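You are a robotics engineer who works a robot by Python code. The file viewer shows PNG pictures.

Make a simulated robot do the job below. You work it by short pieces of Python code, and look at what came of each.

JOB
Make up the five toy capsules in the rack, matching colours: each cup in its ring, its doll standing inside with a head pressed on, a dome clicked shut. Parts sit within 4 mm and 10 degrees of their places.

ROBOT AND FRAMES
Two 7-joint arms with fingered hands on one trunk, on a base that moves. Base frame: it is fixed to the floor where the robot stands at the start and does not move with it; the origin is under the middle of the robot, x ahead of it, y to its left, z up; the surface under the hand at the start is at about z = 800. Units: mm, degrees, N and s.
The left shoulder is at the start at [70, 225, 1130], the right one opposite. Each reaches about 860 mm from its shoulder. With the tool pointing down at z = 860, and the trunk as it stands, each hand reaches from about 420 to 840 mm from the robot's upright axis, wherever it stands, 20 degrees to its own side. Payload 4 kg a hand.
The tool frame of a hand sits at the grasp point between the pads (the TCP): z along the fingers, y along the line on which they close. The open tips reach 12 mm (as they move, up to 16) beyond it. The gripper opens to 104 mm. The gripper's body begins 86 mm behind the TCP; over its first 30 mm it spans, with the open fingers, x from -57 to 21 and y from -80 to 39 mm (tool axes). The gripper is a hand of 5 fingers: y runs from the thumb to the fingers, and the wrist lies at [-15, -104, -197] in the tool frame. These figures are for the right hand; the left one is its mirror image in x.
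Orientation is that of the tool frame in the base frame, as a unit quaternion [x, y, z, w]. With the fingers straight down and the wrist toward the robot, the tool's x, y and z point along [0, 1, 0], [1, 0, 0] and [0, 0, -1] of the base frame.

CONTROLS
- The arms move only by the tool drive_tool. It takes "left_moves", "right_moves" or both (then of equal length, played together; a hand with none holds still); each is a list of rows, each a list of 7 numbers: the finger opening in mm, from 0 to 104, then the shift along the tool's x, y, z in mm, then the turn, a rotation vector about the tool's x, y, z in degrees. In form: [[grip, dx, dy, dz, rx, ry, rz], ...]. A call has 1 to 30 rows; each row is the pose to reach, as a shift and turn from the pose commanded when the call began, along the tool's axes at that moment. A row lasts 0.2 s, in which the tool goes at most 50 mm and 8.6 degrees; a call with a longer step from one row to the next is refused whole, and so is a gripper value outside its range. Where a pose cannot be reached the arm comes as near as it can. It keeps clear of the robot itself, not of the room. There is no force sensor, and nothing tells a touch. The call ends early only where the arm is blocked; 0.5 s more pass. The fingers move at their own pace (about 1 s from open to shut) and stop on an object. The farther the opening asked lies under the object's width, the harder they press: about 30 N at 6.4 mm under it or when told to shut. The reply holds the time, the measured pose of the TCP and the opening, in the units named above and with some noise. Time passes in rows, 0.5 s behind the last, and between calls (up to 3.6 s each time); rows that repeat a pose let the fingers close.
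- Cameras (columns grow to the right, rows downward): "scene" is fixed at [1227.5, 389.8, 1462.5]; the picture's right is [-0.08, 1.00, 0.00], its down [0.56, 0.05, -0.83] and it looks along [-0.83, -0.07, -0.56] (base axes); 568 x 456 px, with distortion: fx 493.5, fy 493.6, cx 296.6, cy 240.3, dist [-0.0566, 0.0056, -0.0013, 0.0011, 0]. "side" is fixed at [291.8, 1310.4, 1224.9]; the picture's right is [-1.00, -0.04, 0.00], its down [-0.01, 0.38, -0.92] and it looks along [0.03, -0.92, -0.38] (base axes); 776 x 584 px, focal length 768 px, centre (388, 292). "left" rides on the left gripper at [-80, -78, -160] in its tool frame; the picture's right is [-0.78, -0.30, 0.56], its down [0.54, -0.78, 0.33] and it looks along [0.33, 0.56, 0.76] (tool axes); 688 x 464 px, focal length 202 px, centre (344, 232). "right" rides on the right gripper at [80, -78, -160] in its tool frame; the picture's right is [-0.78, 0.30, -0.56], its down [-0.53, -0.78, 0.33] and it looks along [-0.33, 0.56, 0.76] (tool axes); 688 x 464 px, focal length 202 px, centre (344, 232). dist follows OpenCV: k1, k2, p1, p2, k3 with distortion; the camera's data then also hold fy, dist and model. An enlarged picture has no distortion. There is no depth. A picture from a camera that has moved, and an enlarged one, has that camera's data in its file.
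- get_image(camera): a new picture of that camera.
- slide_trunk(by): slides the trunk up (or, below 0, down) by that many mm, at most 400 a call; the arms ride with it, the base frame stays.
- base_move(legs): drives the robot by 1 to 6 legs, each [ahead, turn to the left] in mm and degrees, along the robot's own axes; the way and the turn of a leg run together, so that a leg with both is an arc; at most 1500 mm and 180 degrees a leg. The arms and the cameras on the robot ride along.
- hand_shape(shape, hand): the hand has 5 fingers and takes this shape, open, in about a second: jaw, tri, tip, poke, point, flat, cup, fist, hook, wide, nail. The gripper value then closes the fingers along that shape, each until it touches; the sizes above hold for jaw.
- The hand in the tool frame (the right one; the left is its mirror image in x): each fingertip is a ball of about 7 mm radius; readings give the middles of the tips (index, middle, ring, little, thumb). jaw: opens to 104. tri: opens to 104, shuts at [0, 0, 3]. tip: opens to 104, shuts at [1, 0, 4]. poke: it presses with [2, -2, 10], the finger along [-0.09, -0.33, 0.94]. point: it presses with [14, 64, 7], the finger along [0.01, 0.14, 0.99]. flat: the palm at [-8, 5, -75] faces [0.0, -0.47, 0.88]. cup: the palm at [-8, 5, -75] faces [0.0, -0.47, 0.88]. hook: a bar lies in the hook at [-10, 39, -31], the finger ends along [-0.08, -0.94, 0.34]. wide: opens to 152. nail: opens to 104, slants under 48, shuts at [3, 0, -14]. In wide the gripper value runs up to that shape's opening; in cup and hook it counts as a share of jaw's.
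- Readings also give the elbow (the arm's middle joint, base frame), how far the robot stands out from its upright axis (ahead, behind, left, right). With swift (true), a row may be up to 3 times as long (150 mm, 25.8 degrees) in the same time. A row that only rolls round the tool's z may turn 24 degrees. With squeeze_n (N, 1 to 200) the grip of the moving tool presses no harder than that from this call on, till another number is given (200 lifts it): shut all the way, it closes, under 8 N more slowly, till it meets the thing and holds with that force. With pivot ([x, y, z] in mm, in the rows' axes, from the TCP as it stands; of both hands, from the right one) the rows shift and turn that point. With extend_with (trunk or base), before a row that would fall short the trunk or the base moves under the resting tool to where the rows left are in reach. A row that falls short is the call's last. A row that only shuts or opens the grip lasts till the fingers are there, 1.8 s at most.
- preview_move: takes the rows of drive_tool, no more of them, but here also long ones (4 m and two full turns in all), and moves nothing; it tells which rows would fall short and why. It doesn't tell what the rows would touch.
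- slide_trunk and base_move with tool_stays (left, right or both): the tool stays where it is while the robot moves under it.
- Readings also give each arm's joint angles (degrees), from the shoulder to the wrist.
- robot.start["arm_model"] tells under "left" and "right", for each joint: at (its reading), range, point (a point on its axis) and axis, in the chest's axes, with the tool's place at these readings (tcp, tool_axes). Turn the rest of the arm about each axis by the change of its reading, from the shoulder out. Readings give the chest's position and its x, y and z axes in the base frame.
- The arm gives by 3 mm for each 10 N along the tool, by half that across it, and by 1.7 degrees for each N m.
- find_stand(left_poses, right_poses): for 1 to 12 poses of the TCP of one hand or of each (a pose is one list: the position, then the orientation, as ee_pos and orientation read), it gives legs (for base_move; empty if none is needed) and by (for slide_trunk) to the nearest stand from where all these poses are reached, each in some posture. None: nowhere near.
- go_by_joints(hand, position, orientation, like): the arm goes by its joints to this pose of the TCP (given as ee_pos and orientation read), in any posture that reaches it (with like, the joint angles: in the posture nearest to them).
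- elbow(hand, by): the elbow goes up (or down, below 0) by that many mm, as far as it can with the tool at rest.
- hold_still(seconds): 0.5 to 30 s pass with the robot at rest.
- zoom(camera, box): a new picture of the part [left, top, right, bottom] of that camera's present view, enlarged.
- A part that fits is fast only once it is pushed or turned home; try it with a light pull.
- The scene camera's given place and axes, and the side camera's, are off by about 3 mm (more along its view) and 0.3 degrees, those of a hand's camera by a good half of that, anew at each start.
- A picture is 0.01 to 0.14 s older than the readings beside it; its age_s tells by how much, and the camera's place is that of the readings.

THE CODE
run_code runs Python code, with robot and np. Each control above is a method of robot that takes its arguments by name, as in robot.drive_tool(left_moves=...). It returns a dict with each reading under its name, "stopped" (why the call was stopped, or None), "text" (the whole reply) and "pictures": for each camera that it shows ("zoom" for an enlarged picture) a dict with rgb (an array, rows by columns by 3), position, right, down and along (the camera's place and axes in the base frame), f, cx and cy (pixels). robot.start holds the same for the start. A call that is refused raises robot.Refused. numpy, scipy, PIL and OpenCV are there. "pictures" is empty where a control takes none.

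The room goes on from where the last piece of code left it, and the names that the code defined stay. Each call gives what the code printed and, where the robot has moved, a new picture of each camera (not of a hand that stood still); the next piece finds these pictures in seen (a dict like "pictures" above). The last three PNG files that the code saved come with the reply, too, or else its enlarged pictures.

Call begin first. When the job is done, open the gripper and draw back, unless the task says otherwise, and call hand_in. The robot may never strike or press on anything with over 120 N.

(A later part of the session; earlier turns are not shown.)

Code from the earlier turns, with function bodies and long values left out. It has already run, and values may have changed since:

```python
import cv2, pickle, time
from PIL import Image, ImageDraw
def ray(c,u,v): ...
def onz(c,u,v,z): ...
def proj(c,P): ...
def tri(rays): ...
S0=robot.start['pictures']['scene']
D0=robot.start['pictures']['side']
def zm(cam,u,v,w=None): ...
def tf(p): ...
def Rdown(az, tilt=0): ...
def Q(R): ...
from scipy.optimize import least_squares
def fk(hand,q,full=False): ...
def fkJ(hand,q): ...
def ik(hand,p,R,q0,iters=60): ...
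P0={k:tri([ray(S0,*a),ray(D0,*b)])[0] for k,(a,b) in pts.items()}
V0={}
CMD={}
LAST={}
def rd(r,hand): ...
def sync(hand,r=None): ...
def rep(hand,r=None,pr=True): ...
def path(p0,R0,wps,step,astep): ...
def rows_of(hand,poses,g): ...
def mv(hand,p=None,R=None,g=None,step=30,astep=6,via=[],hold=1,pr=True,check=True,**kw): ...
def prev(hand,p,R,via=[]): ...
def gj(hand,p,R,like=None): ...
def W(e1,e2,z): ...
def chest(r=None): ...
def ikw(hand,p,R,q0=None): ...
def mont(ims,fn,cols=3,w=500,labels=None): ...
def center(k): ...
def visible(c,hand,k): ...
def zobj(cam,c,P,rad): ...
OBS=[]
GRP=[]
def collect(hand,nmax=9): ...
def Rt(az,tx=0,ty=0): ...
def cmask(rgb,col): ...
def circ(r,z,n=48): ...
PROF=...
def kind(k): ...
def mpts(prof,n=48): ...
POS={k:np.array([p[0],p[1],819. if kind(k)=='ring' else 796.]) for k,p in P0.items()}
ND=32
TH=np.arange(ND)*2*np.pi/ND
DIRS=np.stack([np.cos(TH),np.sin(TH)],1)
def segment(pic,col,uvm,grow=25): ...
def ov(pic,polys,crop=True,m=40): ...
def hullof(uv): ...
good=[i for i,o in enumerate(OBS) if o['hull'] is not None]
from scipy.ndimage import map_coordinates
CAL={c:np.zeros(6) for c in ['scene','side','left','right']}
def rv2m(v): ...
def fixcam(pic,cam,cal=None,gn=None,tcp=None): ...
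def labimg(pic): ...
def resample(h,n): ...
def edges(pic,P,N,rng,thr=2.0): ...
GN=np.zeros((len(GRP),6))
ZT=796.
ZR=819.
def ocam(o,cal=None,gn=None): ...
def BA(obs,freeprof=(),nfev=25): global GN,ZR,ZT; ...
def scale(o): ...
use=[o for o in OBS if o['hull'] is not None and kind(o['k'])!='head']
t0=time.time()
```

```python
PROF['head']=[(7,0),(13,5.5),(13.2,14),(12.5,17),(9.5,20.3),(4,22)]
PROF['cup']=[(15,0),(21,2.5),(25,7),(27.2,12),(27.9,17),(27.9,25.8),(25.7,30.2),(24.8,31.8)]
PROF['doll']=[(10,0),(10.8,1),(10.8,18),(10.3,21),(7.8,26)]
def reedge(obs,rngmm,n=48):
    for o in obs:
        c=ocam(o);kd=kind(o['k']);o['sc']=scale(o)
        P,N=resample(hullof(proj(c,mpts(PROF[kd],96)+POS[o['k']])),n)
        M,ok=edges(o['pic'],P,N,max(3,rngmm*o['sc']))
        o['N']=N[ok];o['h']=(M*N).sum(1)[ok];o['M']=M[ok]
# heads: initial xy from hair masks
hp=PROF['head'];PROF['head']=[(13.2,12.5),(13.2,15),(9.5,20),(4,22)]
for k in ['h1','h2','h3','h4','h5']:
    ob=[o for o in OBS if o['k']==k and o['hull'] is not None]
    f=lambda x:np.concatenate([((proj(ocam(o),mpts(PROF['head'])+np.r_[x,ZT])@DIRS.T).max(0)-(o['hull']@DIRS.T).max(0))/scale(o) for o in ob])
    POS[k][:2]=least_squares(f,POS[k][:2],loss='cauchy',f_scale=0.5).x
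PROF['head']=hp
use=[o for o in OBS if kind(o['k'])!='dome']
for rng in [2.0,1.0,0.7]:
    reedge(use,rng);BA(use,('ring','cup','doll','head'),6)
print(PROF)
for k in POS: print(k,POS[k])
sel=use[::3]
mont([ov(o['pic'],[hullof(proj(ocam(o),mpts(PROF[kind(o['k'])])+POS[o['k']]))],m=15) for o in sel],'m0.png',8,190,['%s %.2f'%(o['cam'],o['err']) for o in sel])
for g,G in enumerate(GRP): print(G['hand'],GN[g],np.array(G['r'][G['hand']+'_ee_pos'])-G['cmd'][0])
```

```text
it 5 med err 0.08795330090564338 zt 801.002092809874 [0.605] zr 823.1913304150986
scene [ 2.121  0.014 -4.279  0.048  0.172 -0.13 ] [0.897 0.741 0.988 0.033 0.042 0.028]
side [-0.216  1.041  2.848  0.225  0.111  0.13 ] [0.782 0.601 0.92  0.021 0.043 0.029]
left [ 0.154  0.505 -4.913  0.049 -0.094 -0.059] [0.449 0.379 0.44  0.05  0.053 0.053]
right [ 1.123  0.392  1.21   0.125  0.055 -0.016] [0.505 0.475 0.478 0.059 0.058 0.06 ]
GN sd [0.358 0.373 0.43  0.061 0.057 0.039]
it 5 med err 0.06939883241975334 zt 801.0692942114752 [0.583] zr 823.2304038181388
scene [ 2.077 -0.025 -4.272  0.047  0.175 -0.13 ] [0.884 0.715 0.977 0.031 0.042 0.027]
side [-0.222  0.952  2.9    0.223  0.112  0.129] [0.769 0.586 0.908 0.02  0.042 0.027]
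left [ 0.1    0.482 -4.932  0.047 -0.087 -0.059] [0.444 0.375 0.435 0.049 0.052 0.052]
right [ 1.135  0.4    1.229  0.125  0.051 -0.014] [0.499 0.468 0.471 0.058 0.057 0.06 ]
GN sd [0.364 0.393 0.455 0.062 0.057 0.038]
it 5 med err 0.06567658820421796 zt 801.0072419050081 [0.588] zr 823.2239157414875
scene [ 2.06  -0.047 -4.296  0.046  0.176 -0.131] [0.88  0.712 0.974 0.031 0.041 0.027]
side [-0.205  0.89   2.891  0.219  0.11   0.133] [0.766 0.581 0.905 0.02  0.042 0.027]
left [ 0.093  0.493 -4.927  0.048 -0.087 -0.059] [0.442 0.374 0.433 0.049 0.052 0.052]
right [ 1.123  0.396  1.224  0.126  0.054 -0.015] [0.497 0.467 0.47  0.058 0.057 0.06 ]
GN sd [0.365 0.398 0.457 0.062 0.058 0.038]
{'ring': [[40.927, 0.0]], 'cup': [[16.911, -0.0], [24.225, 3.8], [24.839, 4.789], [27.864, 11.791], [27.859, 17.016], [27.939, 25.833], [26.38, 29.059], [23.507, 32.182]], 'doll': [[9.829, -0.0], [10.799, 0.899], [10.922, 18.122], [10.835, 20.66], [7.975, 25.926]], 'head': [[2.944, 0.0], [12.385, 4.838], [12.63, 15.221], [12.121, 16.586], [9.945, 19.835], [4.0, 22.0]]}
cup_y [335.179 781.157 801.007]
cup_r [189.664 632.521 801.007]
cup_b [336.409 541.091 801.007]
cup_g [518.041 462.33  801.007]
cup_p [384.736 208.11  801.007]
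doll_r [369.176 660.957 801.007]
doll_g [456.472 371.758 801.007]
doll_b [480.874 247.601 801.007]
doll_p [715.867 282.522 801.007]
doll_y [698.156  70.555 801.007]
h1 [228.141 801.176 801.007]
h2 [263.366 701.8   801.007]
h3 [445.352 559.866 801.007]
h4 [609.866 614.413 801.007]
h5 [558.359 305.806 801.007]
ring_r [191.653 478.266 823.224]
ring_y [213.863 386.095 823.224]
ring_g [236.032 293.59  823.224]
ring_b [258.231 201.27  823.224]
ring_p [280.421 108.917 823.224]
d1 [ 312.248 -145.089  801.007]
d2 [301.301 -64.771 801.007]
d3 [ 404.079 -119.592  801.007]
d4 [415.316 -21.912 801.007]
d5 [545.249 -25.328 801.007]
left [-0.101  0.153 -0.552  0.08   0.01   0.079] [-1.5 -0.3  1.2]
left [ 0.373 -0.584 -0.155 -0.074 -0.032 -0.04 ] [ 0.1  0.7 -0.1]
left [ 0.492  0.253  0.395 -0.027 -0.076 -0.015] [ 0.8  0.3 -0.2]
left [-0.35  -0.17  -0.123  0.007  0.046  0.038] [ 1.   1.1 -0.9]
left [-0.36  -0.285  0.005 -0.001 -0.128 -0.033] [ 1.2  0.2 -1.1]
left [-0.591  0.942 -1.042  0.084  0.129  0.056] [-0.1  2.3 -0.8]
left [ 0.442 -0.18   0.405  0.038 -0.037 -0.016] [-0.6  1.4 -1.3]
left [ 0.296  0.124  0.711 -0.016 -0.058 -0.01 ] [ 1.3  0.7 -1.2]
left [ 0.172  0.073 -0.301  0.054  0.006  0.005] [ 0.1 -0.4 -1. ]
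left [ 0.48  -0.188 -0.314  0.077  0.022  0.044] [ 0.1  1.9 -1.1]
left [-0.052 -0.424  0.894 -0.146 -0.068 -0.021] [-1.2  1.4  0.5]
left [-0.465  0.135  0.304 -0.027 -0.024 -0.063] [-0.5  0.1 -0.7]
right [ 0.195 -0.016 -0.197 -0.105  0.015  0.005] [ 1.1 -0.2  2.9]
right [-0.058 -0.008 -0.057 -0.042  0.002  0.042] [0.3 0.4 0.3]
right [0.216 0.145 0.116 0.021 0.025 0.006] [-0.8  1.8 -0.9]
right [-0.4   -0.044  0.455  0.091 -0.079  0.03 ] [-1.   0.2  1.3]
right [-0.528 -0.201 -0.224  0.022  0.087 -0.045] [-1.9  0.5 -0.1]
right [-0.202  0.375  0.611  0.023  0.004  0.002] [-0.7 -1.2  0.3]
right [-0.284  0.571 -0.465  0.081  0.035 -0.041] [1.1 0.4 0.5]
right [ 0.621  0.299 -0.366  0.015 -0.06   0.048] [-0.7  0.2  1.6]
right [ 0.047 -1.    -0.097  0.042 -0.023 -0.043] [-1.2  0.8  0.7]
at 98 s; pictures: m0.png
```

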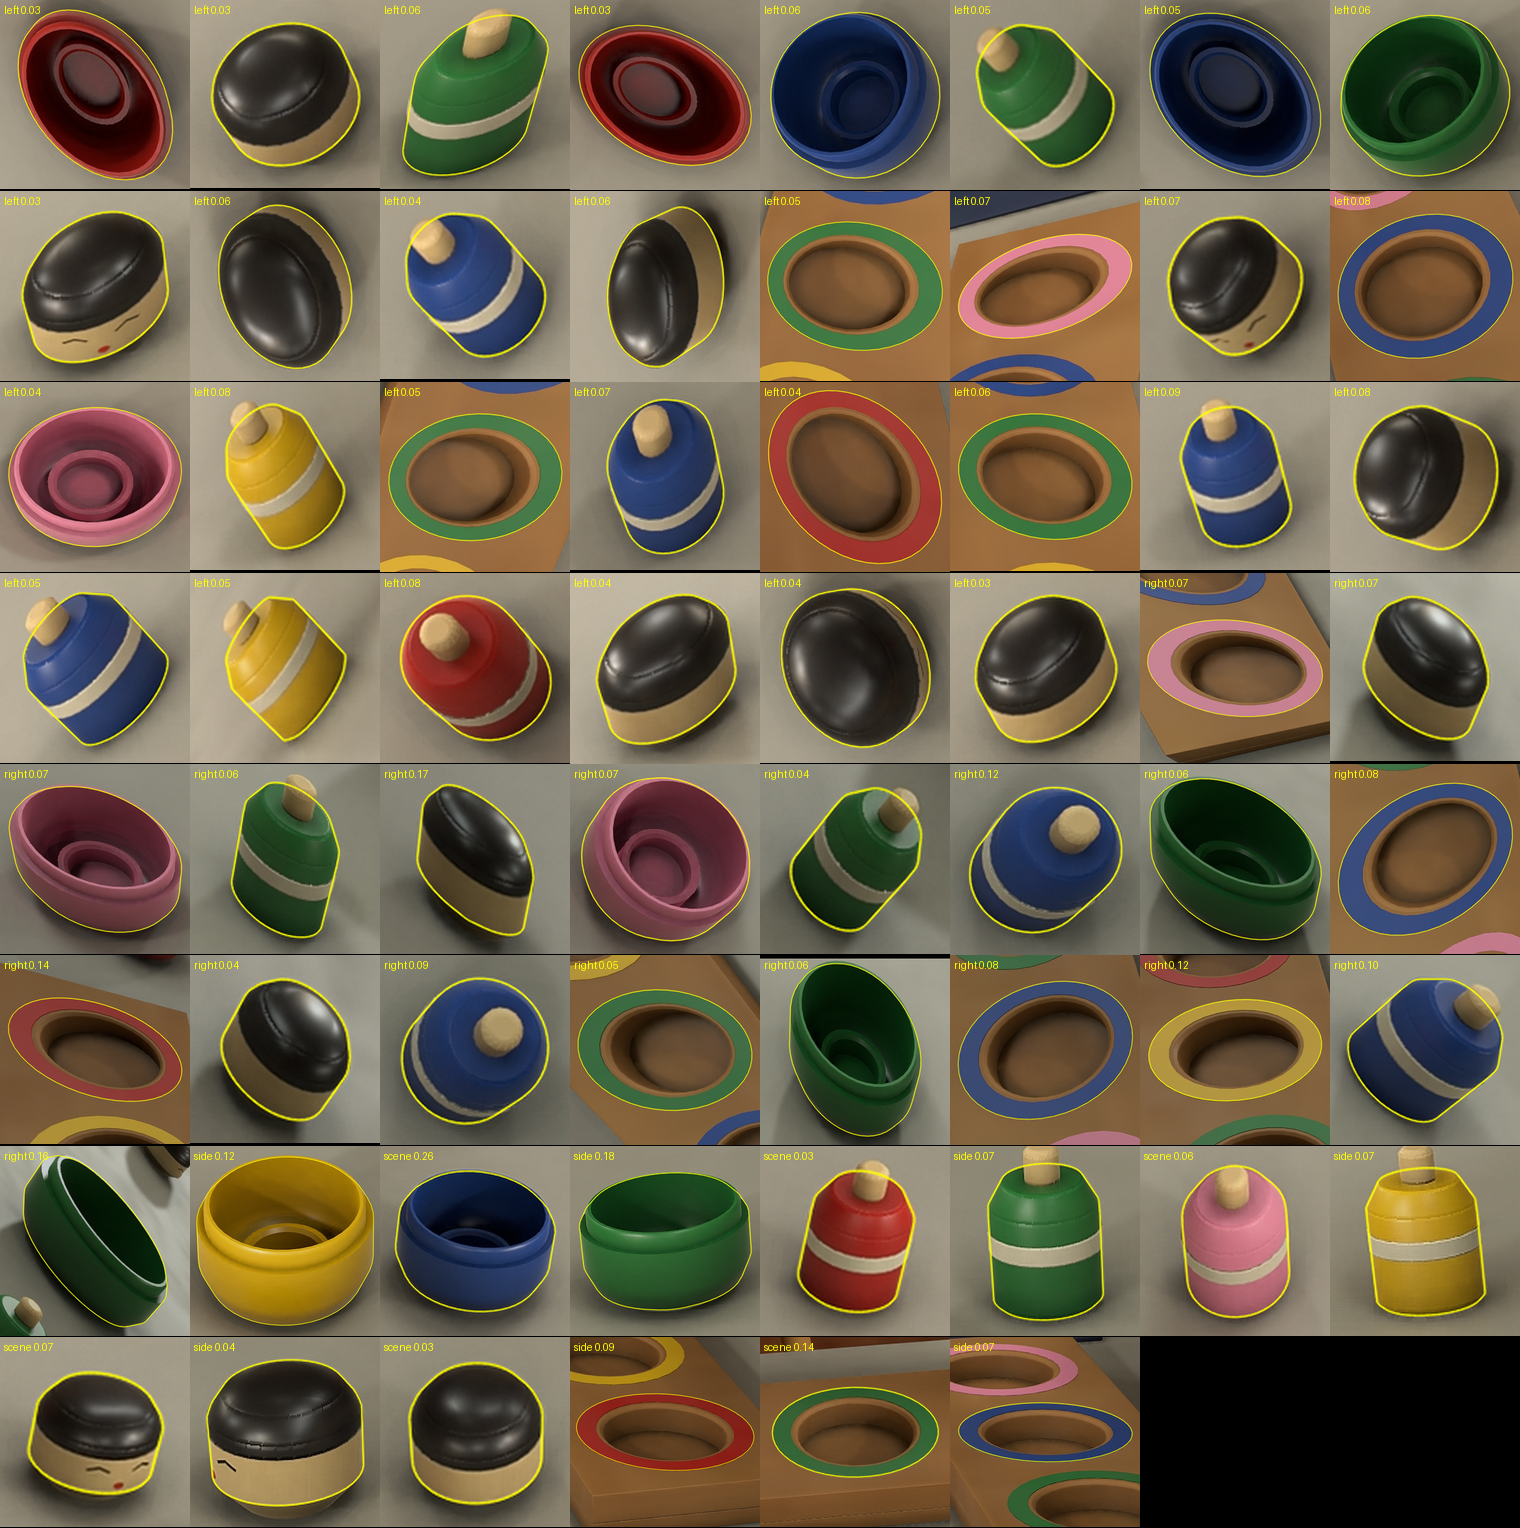

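```python
def rectify(c,P,half=35,px=500,up=np.array([0,0,1.])):
    # virtual camera at the same place looking at P, upright
    o=c['position'];a=P-o;d=np.linalg.norm(a);a=a/d;r=np.cross(a,up);r/=np.linalg.norm(r);dn=np.cross(a,r);f=px/2/half*d
    K2=np.array([[f,0,px/2-.5],[0,f,px/2-.5],[0,0,1]]);K1=np.array([[c['f'],0,c['cx']-.5],[0,c.get('fy',c['f']),c['cy']-.5],[0,0,1]])
    M1=np.stack([c['right'],c['down'],c['along']]);M2=np.stack([r,dn,a])
    im=cv2.warpPerspective(c['rgb'],K1@M1@M2.T@np.linalg.inv(K2),(px,px),flags=cv2.INTER_CUBIC|cv2.WARP_INVERSE_MAP)
    return dict(rgb=im,position=o,right=r,down=dn,along=a,f=f,cx=px/2,cy=px/2)
def fitcirc(obs,r,z,rngs=(1.2,0.7,0.5),arc=None):
    x=np.array([r,z],float)
    for rng in rngs:
        D=[]
        for o in obs:
            c=ocam(o);sc=scale(o);P3=circ(x[0],x[1],48);uv=proj(c,P3+POS[o['k']]);T=np.roll(uv,-1,0)-np.roll(uv,1,0);N=np.stack([T[:,1],-T[:,0]],1);N/=np.linalg.norm(N,axis=1)[:,None]
            M,ok=edges(o['pic'],uv,N,max(2,rng*sc),1.0)
            v=c['position']-POS[o['k']];s=P3[:,:2]@v[:2]
            if arc=='far': ok&=s<0
            if arc=='near': ok&=s>0
            D.append((c,sc,o['k'],M,N,ok))
        f=lambda x:np.concatenate([(((proj(c,circ(x[0],x[1],48)+POS[k])-M)*N).sum(1)/sc)[ok] for c,sc,k,M,N,ok in D])
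        s=least_squares(f,x,loss='cauchy',f_scale=0.1);x=s.x
    return x,np.median(np.abs(s.fun))
co=[OBS[i] for i in [9,38,52,61,125,141,151,89,83,119]]
for g,arc in [((23.3,32),None),((24.6,32),None),((14.5,10),'far'),((12.3,10),'far'),((11.5,3),'far')]: print(g,fitcirc(co,*g,arc=arc))
ims=[]
for i in [52,141,151,166,174,176]:
    o=OBS[i];c=rectify(ocam(o),POS[o['k']]+[0,0,16],32)
    ims.append(c['rgb'])
mont(ims,'a.png',3,500)
# domes
dob=[o for o in OBS if kind(o['k'])=='dome']
mont([ov(o['pic'],[proj(ocam(o),circ(28,2)+POS[o['k']])],m=50) for o in dob],'b.png',6,250,[o['k']+o['cam'] for o in dob])
```

```text
(23.3, 32) (array([23.681, 31.98 ]), np.float64(0.03627209437097961))
(24.6, 32) (array([23.681, 31.98 ]), np.float64(0.036409874142312976))
(14.5, 10) (array([14.518, 12.919]), np.float64(0.04186761357813397))
(12.3, 10) (array([11.346, 11.893]), np.float64(0.03807183211776176))
(11.5, 3) (array([11.598,  3.733]), np.float64(0.09949032250447792))
at 98 s; pictures: a.png, b.png
```

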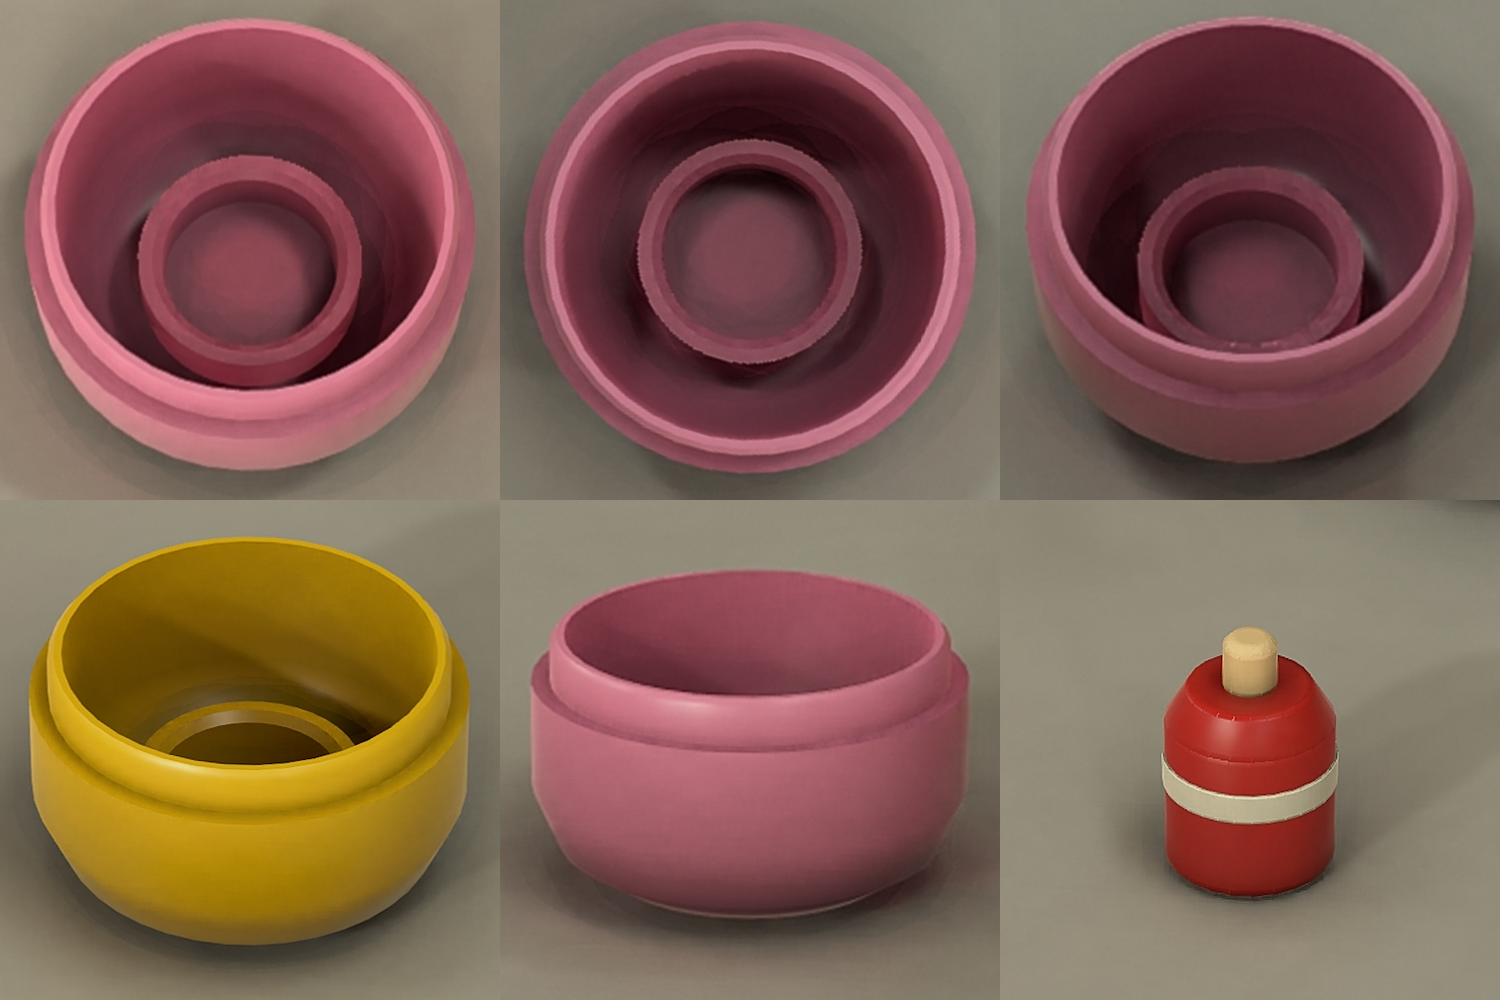

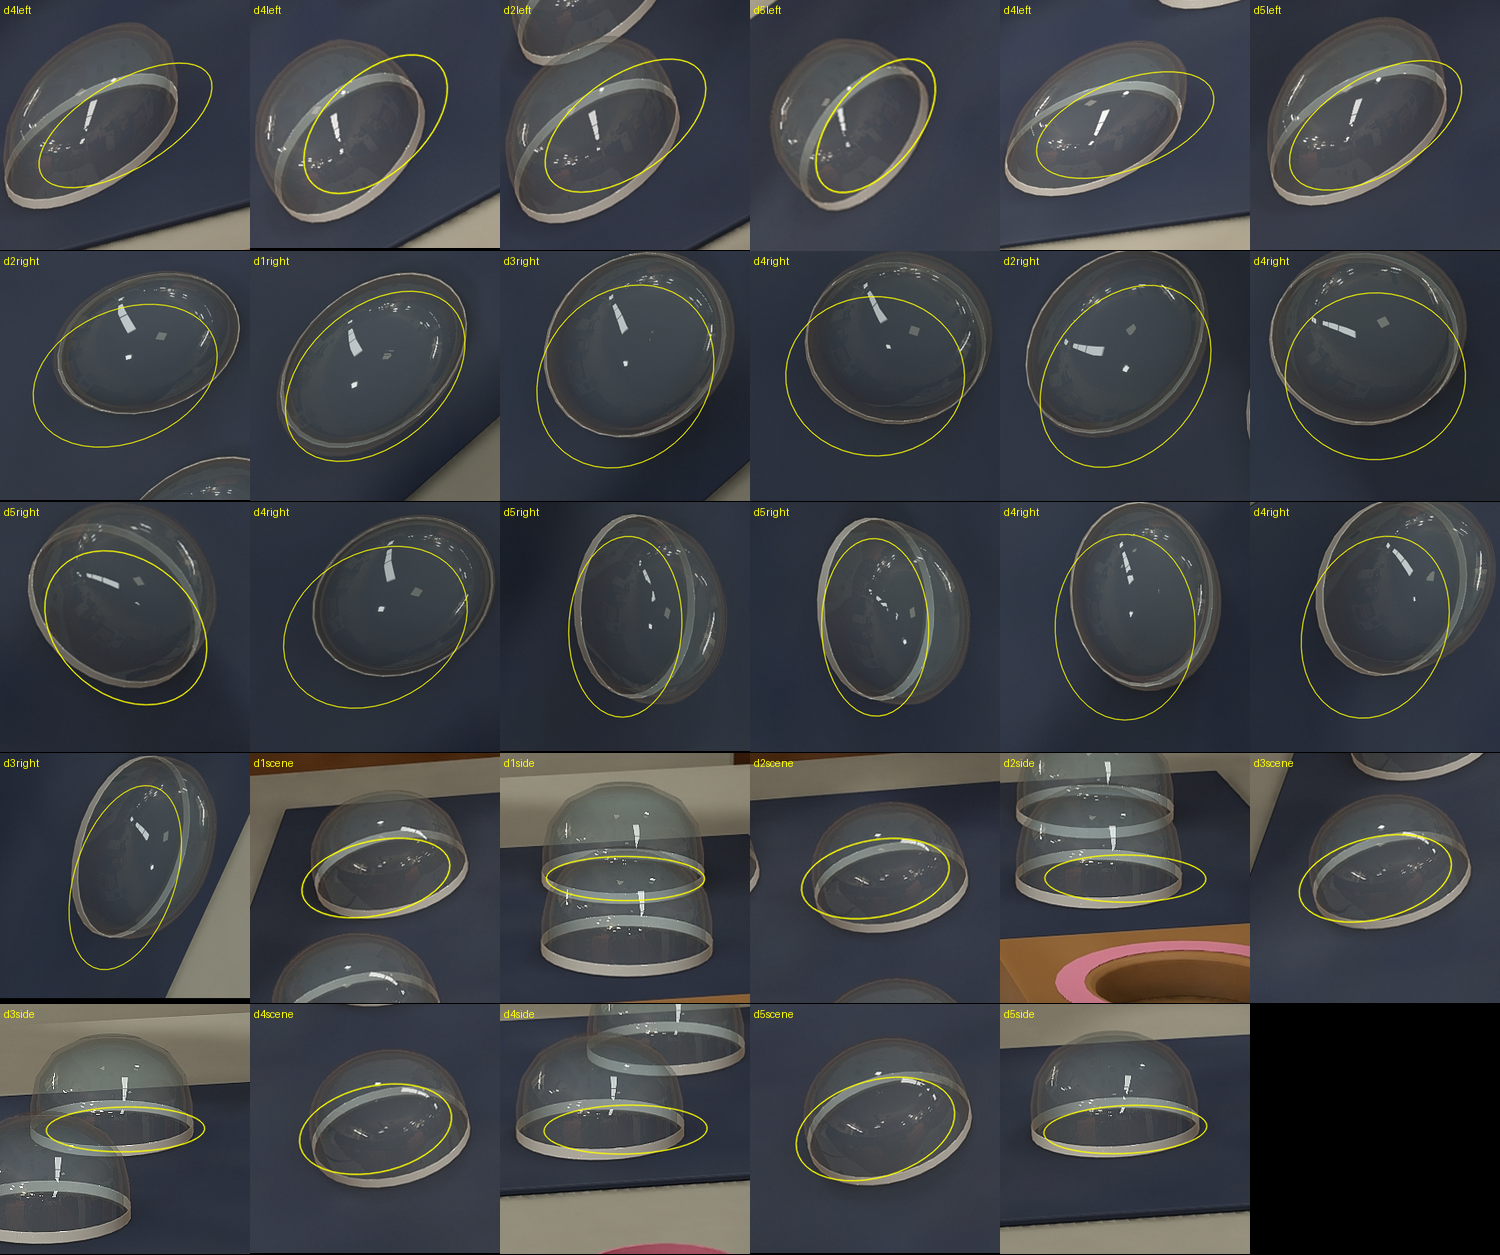

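```python
for k,d in {'d1':(1,6),'d2':(10,7),'d3':(6,7),'d4':(10,7),'d5':(4,6)}.items(): POS[k]=np.r_[P0[k][:2]+d,ZT+2]
def fitpos(obs,prof,P,rngs=(3,1.5,0.8,0.5),freez=True,freeprof=False,n=48):
    P=np.array(P,float);prof=np.array(prof,float)
    for rng in rngs:
        D=[]
        for o in obs:
            c=o['c'] if 'c' in o else ocam(o);sc=c['f']/((P-c['position'])@c['along'])
            A,N=resample(hullof(proj(c,mpts(prof,96)+P)),n);M,ok=edges(o['pic'],A,N,max(3,rng*sc))
            D.append((c,sc,N[ok],(M*N).sum(1)[ok]))
        def f(x):
            pr=x[3:].reshape(-1,2) if freeprof else prof
            e=[((proj(c,mpts(pr)+x[:3])@N.T).max(0)-h)/sc for c,sc,N,h in D]
            if not freez: e.append([(x[2]-P[2])*30])
            if freeprof: e.append((pr-prof).ravel()*0.2);e.append([pr[0,1]*30])
            return np.concatenate(e)
        s=least_squares(f,np.r_[P,prof.ravel()] if freeprof else P,loss='cauchy',f_scale=max(0.1,rng/5));P=s.x[:3]
        if freeprof: prof=s.x[3:].reshape(-1,2)
    return P,np.median(np.abs(s.fun)),prof
PROF_band=[(28.2,0),(28.2,3.5)]
for k in ['d1','d2','d3','d4','d5']:
    ob=[o for o in dob if o['k']==k]
    P,e,pr=fitpos(ob,PROF_band,POS[k],freez=False);P,e,pr=fitpos(ob,PROF_band,P,(0.8,0.5),freeprof=True);POS[k]=P;print(k,P,e,pr.ravel())
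DOME=[(28.2,0),(28,13),(26,21),(21,28.5),(12,34),(4,35.5)]
ob=[o for o in dob if o['k']=='d5']
P,e,pr=fitpos(ob,DOME,POS['d5'],(2,1,0.6),freeprof=True,freez=False,n=90);print(P,e,pr)
DOME=pr.tolist()
mont([ov(o['pic'],[proj(ocam(o),circ(28.2,0)+POS[o['k']]),hullof(proj(ocam(o),mpts(DOME)+POS[o['k']]))],m=20) for o in dob],'b.png',6,250,[o['k']+o['cam'] for o in dob])
ro=[o for o in OBS if kind(o['k'])=='ring' and o['cam'] in('left','right')][:25]
for g,arc in [((32,0),None),((29,-2),'far'),((29,-14),'far')]: print(g,fitcirc(ro,*g,arc=arc,rngs=(2,1,.5)))
ims=[]
for i in [176,178,182,186,194,107]:
    o=OBS[i];c=rectify(ocam(o),POS[o['k']]+[0,0,16],22)
    prof=[(3.5,26),(3.5,33),(2.5,34)] if kind(o['k'])=='doll' else [(12.5,5),(7,0),(12.5,13)]
    ims.append(ov(c,[proj(c,circ(*a)+POS[o['k']]) for a in prof],crop=False))
mont(ims,'a.png',3,500)
```

```text
d1 [ 313.066 -137.975  804.014] 0.0928930514918669 [28.471  0.    28.448  3.854]
d2 [310.378 -54.796 804.103] 0.08500548833183778 [28.914  0.    28.646  3.482]
d3 [ 408.357 -110.25   804.309] 0.0839511888407204 [28.716  0.    28.552  3.702]
d4 [423.2   -12.351 804.096] 0.14177964214761815 [28.509  0.    28.635  3.834]
d5 [547.518 -18.438 804.06 ] 0.08344528867083739 [28.592  0.    28.767  3.702]
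[547.499 -18.47  804.058] 0.10223567361679564 [[28.607  0.   ]
 [28.338 11.313]
 [26.443 19.886]
 [20.867 27.705]
 [11.947 32.09 ]
 [11.551 32.936]]
(32, 0) (array([31.845, -0.014]), np.float64(0.06318030817603806))
(29, -2) (array([28.761, -2.102]), np.float64(0.059156352318392495))
(29, -14) (array([ 28.626, -13.818]), np.float64(0.09697057747949728))
at 98 s; pictures: b.png, a.png
```

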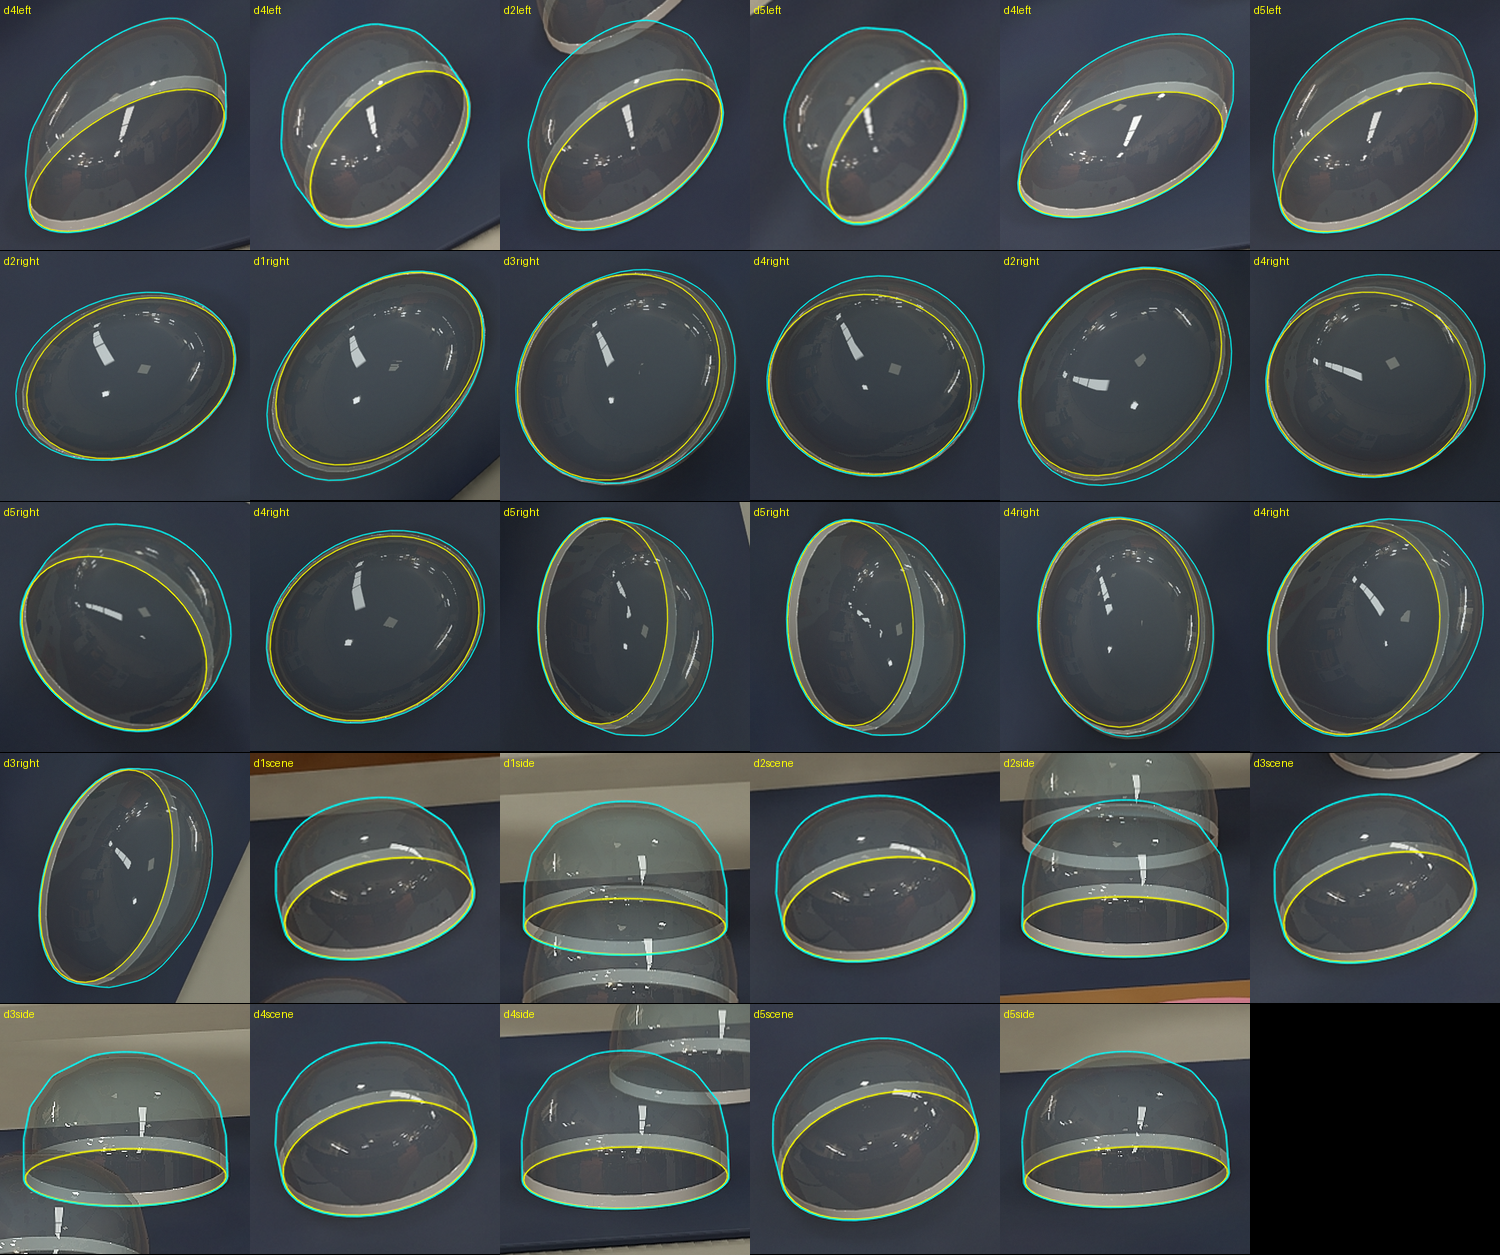

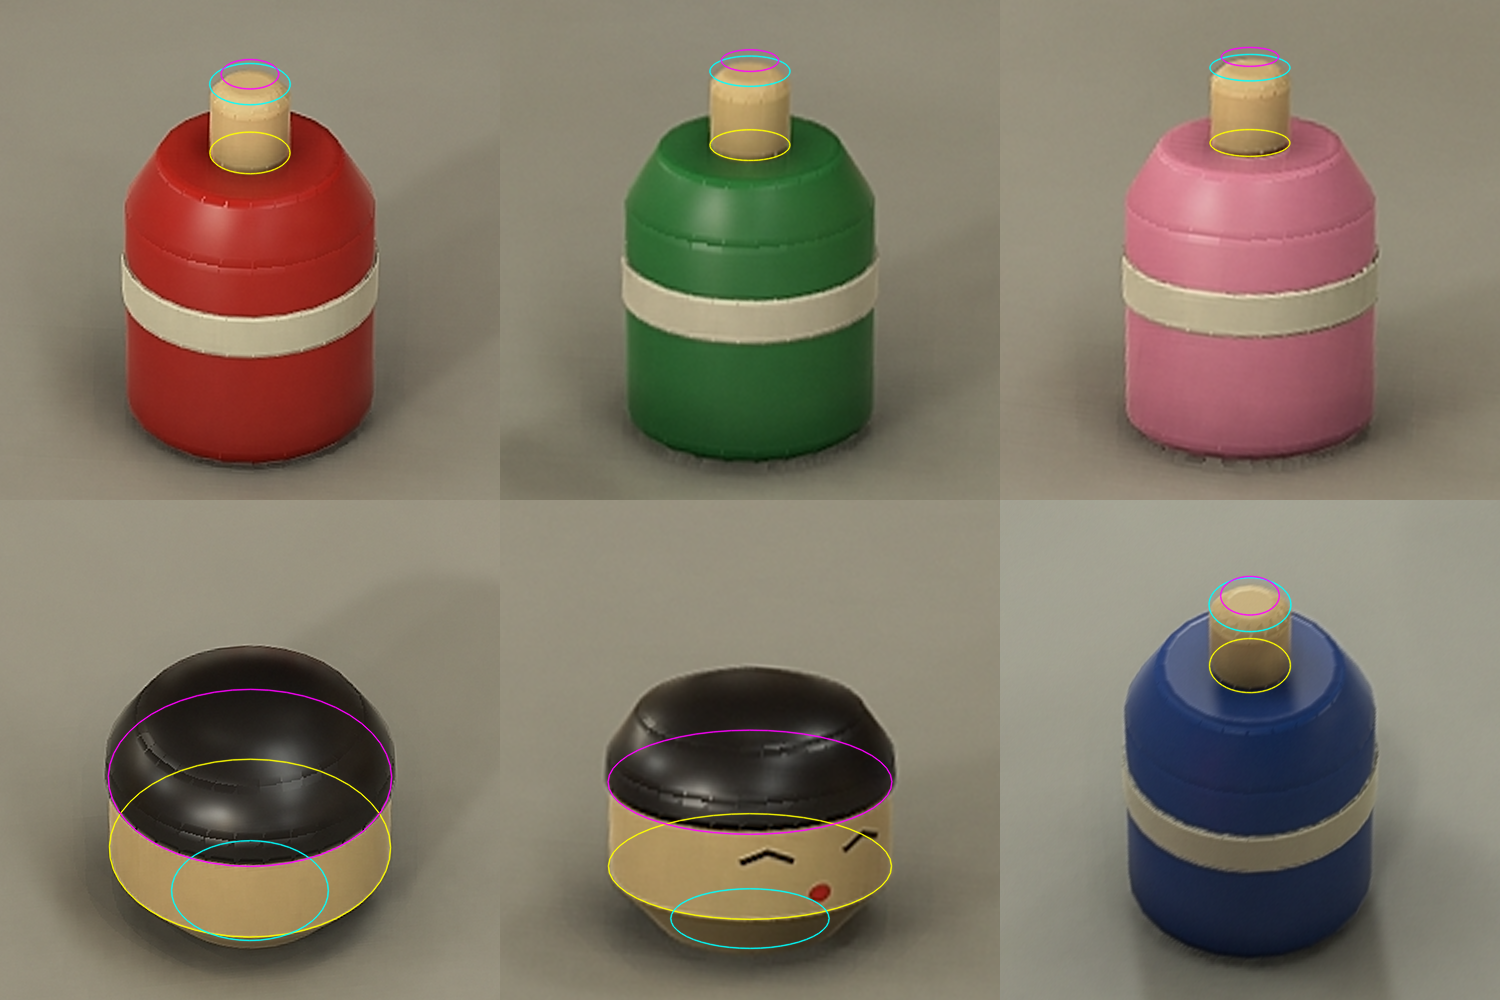

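```python
pickle.dump((POS,CAL,PROF,DOME,ZT,ZR),open('cal.pkl','wb'))
RL=Rdown(-30)
def look(P,half=45,cams=('side','scene','left'),px=500):
    out={}
    for cam in cams:
        c=S0 if cam=='scene' else D0 if cam=='side' else robot.get_image(camera=cam)['pictures'][cam]
        c=fixcam(c,cam)
        out[cam]=fixcam(zobj(cam,c,np.array(P,float),half*0.85),cam)
    return out
def show(v,P,half=45,fn='v.png',polys=None,px=500):
    ims=[]
    for cam,c in v.items():
        c2=rectify(c,np.array(P,float),half,px)
        ims.append(ov(c2,polys(c2) if polys else [],crop=False))
    mont(ims,fn,min(len(ims),4) if len(ims)!=4 else 2,px,list(v))
    return ims
robot.hand_shape(shape='tri',hand='left')
c=POS['cup_r']
mv('left',c+[0,0,90],RL,g=80)
r=mv('left',c+[0,0,27],step=12,hold=3);print(r['left_fingertips'])
for i in range(2): r=robot.hold_still(seconds=0.5);LAST['r']=r;rep('left')
v=look(c+[0,0,25],60);show(v,c+[0,0,25],60)
```

```text
left pos [190.9 631.2 890.1] err [ 1.2 -1.3 -0.9] [ 0.3 -0.2 -0.2] w 79.4 marg 39(j4) elb [-203.  674. 1067.] stop None
left pos [189.2 632.8 827.3] err [-0.5  0.3 -0.7] [ 0.1 -0.2  0. ] w 79.4 marg 46(j4) elb [-203.  657. 1042.] stop None
[[-8.9, 47.2, 4.2], [8.4, 46.4, 3.7], [25.7, -7.5, -55.1], [37.0, -8.4, -62.2], [-0.2, -47.8, 3.1]]
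left pos [189.1 632.9 827.4] err [-0.6  0.4 -0.6] [ 0.1 -0.2  0. ] w 79.4 marg 46(j4) elb [-203.  657. 1042.] stop None
left pos [189.1 632.9 827.4] err [-0.6  0.4 -0.6] [ 0.1 -0.2  0. ] w 79.4 marg 46(j4) elb [-203.  657. 1042.] stop None
at 104 s; pictures: scene, left, side, v.png
```

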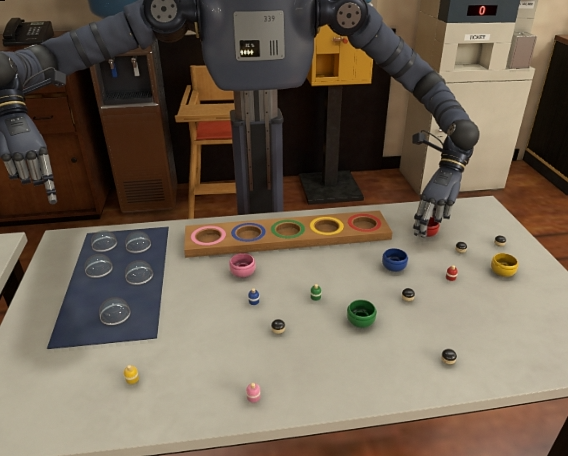

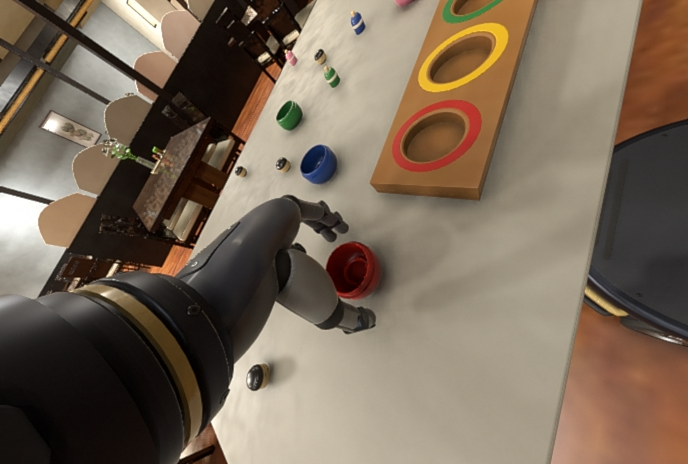

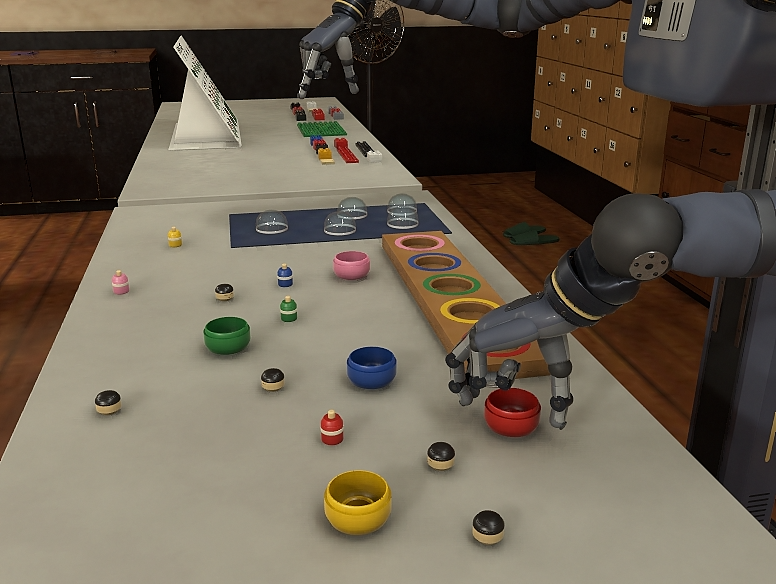

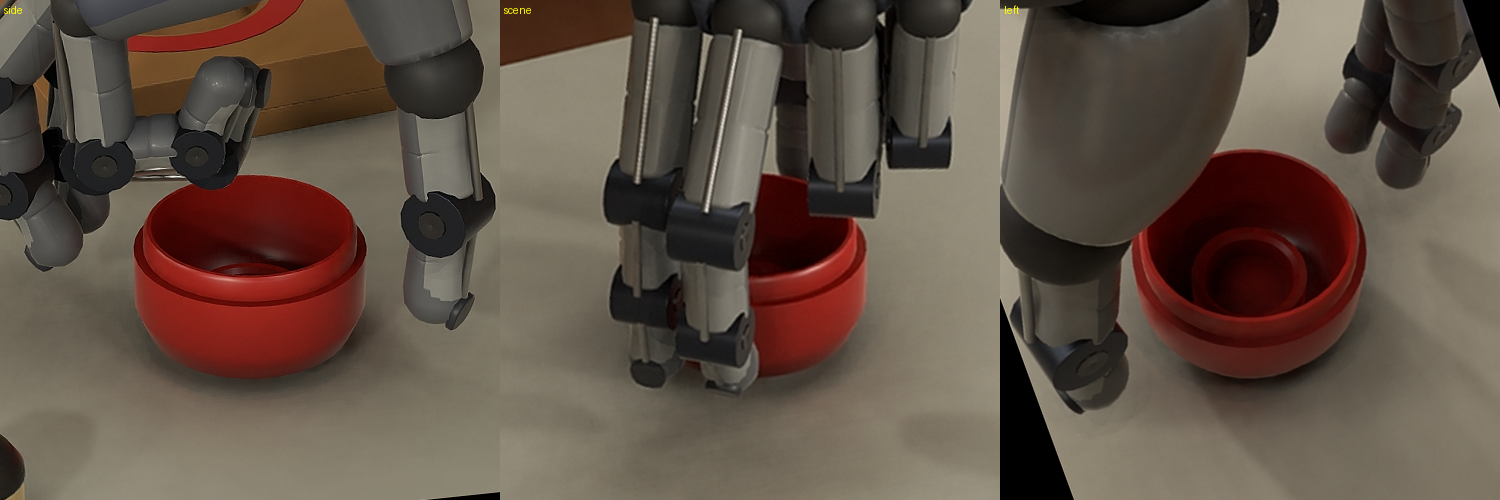

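```python
def axR(t): return rv2m([t[0],t[1],0])
MODEL={'cup':dict(prof=PROF['cup'],circ=[(23.68,31.98,None)]),
       'doll':dict(prof=PROF['doll'],circ=[],extra=[[(3.45,26),(3.45,31.8),(2.3,33)]]),
       'head':dict(prof=[(7.5,0)]+PROF['head'][1:],circ=[(12.6,13,'near')]),
       'band':dict(prof=[(28.6,0),(28.6,3.7)],circ=[]),
       'dome':dict(prof=DOME,circ=[(28.6,3.7,'near')]),
       'ring':dict(prof=PROF['ring'],circ=[(31.85,0,None)])}
def fit5(views,kd,P,t=(0,0),rngs=(2.5,1.5,0.8,0.5),tw=0.03,n=72,maskf=None,zw=0,pr=True):
    m=MODEL[kd];x=np.r_[P,t].astype(float);x0=x.copy()
    for rng in rngs:
        D=[];Rm=axR(x[3:])
        for nm,c in views.items():
            sc=c['f']/((x[:3]-c['position'])@c['along'])
            for prof in [m['prof']]+m.get('extra',[]):
                A,N=resample(hullof(proj(c,mpts(prof,96)@Rm.T+x[:3])),n if prof is m['prof'] else n//3);M,ok=edges(c,A,N,max(3,rng*sc))
                if maskf: ok&=maskf(nm,c,A,N)
                D.append((c,sc,mpts(prof),N[ok],M[ok],True))
            for r_,z_,arc in m['circ']:
                P3=circ(r_,z_,48);uv=proj(c,P3@Rm.T+x[:3]);T=np.roll(uv,-1,0)-np.roll(uv,1,0);N=np.stack([T[:,1],-T[:,0]],1);N/=np.linalg.norm(N,axis=1)[:,None]
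                M,ok=edges(c,uv,N,max(2.5,rng*sc),1.5);s=P3[:,:2]@(c['position']-x[:3])[:2]
                if arc=='near': ok&=s>0
                if arc=='far': ok&=s<0
                if maskf: ok&=maskf(nm,c,uv,N)
                D.append((c,sc,P3[ok],N[ok],M[ok],False))
        def f(x):
            Rm=axR(x[3:]);e=[]
            for c,sc,P3,N,M,sil in D:
                if len(N)==0: continue
                uv=proj(c,P3@Rm.T+x[:3])
                e.append((((uv@N.T).max(0)-(M*N).sum(1)) if sil else ((uv-M)*N).sum(1))/sc)
            return np.concatenate(e)
        fs=max(0.1,rng/5)
        for it in range(12):
            e=f(x);J=np.stack([(f(x+np.eye(5)[j]*1e-3)-e)/1e-3 for j in range(5)],1);w=1/(1+(e/fs)**2)**1.5
            pw=np.array([0.01,0.01,0.01+zw,tw,tw])**2
            dx=-np.linalg.solve(J.T@(J*w[:,None])+np.diag(pw),J.T@(w*e)+pw*(x-x0));x+=dx
            if np.abs(dx).max()<0.005: break
    inl=(np.abs(e)<0.2).mean()
    if pr: print(kd,'P',x[:3].round(2),'tilt',x[3:].round(1),'inl %.2f n %d'%(inl,len(e)))
    return x,inl
def outl(kd,x):
    m=MODEL[kd];Rm=axR(x[3:])
    return lambda c:[hullof(proj(c,mpts(p)@Rm.T+x[:3])) for p in [m['prof']]+m.get('extra',[])]+[proj(c,circ(r_,z_)@Rm.T+x[:3]) for r_,z_,a in m['circ']]
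r=mv('left',g=0,hold=0,squeeze_n=10);print(r['left_fingertips'])
r=mv('left',CMD['left'][0]+[0,0,20],step=8,hold=2);print(r['left_fingertips'])
c=POS['cup_r']+[0,0,20]
v=look(c+[0,0,20],50);x,_=fit5(v,'cup',c);show(v,c+[0,0,20],50,polys=outl('cup',x))
```

```text
left pos [189.1 632.9 827.6] err [-0.6  0.4 -0.4] [ 0.1 -0.2  0. ] w 50.0 marg 46(j4) elb [-203.  657. 1042.] stop None
[[-8.0, 31.5, 3.8], [9.4, 31.7, 4.2], [25.5, -7.3, -57.1], [36.2, -8.0, -62.5], [0.0, -32.1, 2.8]]
left pos [188.9 632.3 846.2] err [-0.8 -0.2 -1.8] [ 0.1 -0.2  0. ] w 48.7 marg 43(j4) elb [-202.  664. 1050.] stop None
[[-8.0, 31.5, 3.8], [9.1, 30.8, 4.0], [24.9, -5.0, -64.6], [36.3, -6.9, -70.1], [0.0, -32.1, 2.8]]
cup P [189.23 631.83 820.7 ] tilt [0.2 0.4] inl 0.49 n 298
at 107 s; pictures: scene, left, side, v.png
```

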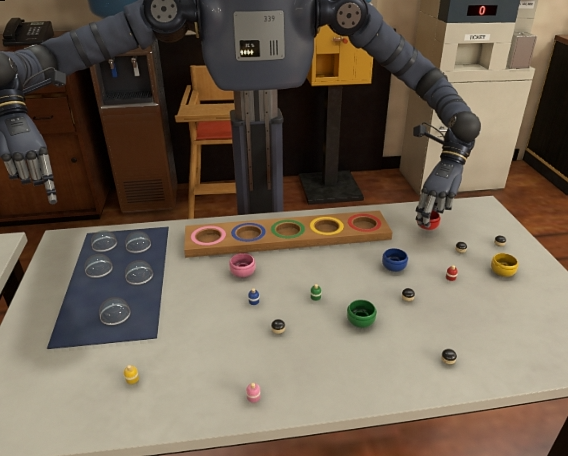

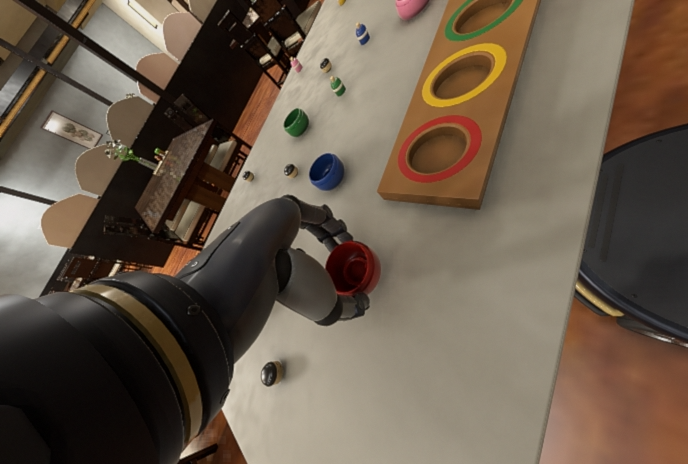

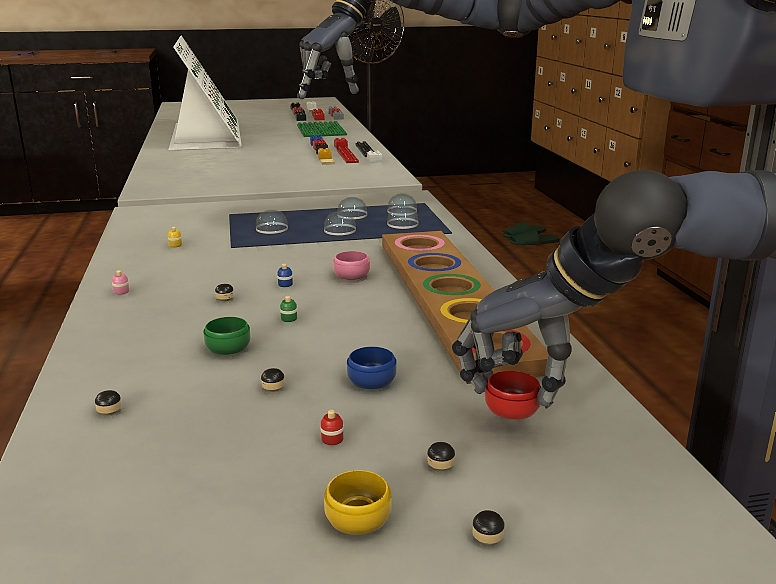

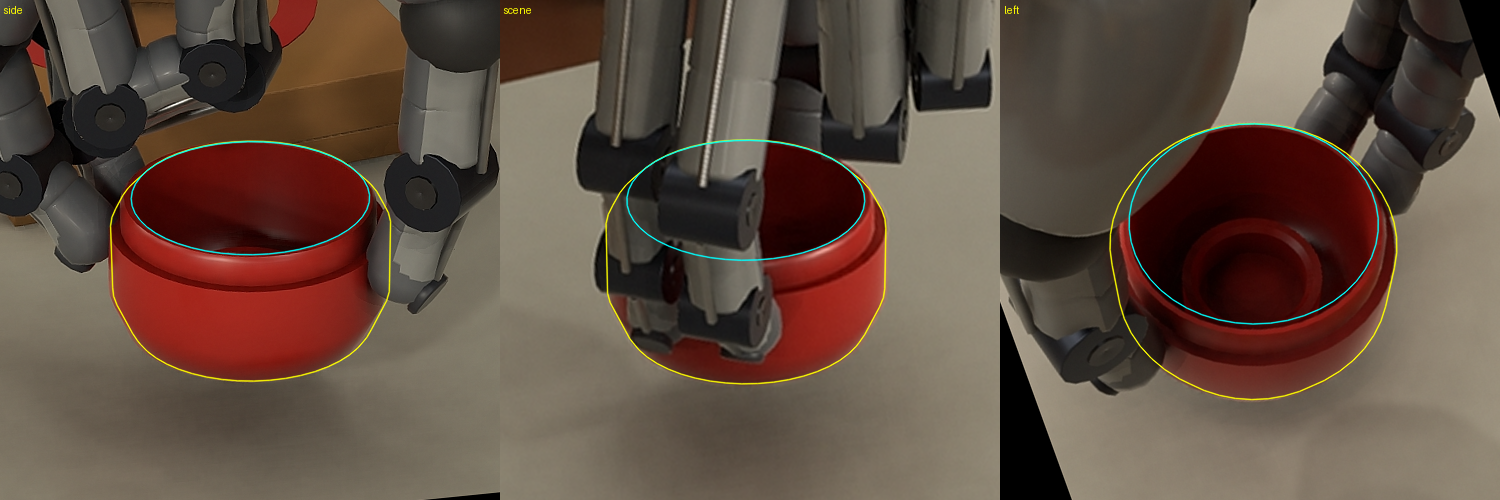

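```python
def up(hand,z,**kw):
    p=CMD[hand][0].copy();p[2]=z;return mv(hand,p,**kw)
def over(hand,p,R=None,z=900,**kw):
    p0,R0=CMD[hand];R=R0 if R is None else R
    return mv(hand,p,R,via=[([p0[0],p0[1],max(z,p0[2])],R0),([p[0],p[1],max(z,p[2])],R)],**kw)
off=CMD['left'][0]-x[:3];print(off)
T=POS['ring_r']+[0,0,4]
over('left',T+off,z=890,step=20,hold=2)
v=look(T+[0,0,10],55);x,_=fit5(v,'cup',T);print('err',x[:3]-T);show(v,T+[0,0,10],55,polys=outl('cup',x))
```

```text
[ 0.437  0.693 27.312]
left pos [190.6 478.6 853.5] err [-1.5 -0.4 -1. ] [ 0.1 -0.2  0. ] w 48.7 marg 24(j4) elb [-186.  633. 1011.] stop None
cup P [192.6  477.97 827.86] tilt [-0.  -0.5] inl 0.49 n 305
err [ 0.949 -0.296  0.635]
at 110 s; pictures: scene, left, side, v.png
```

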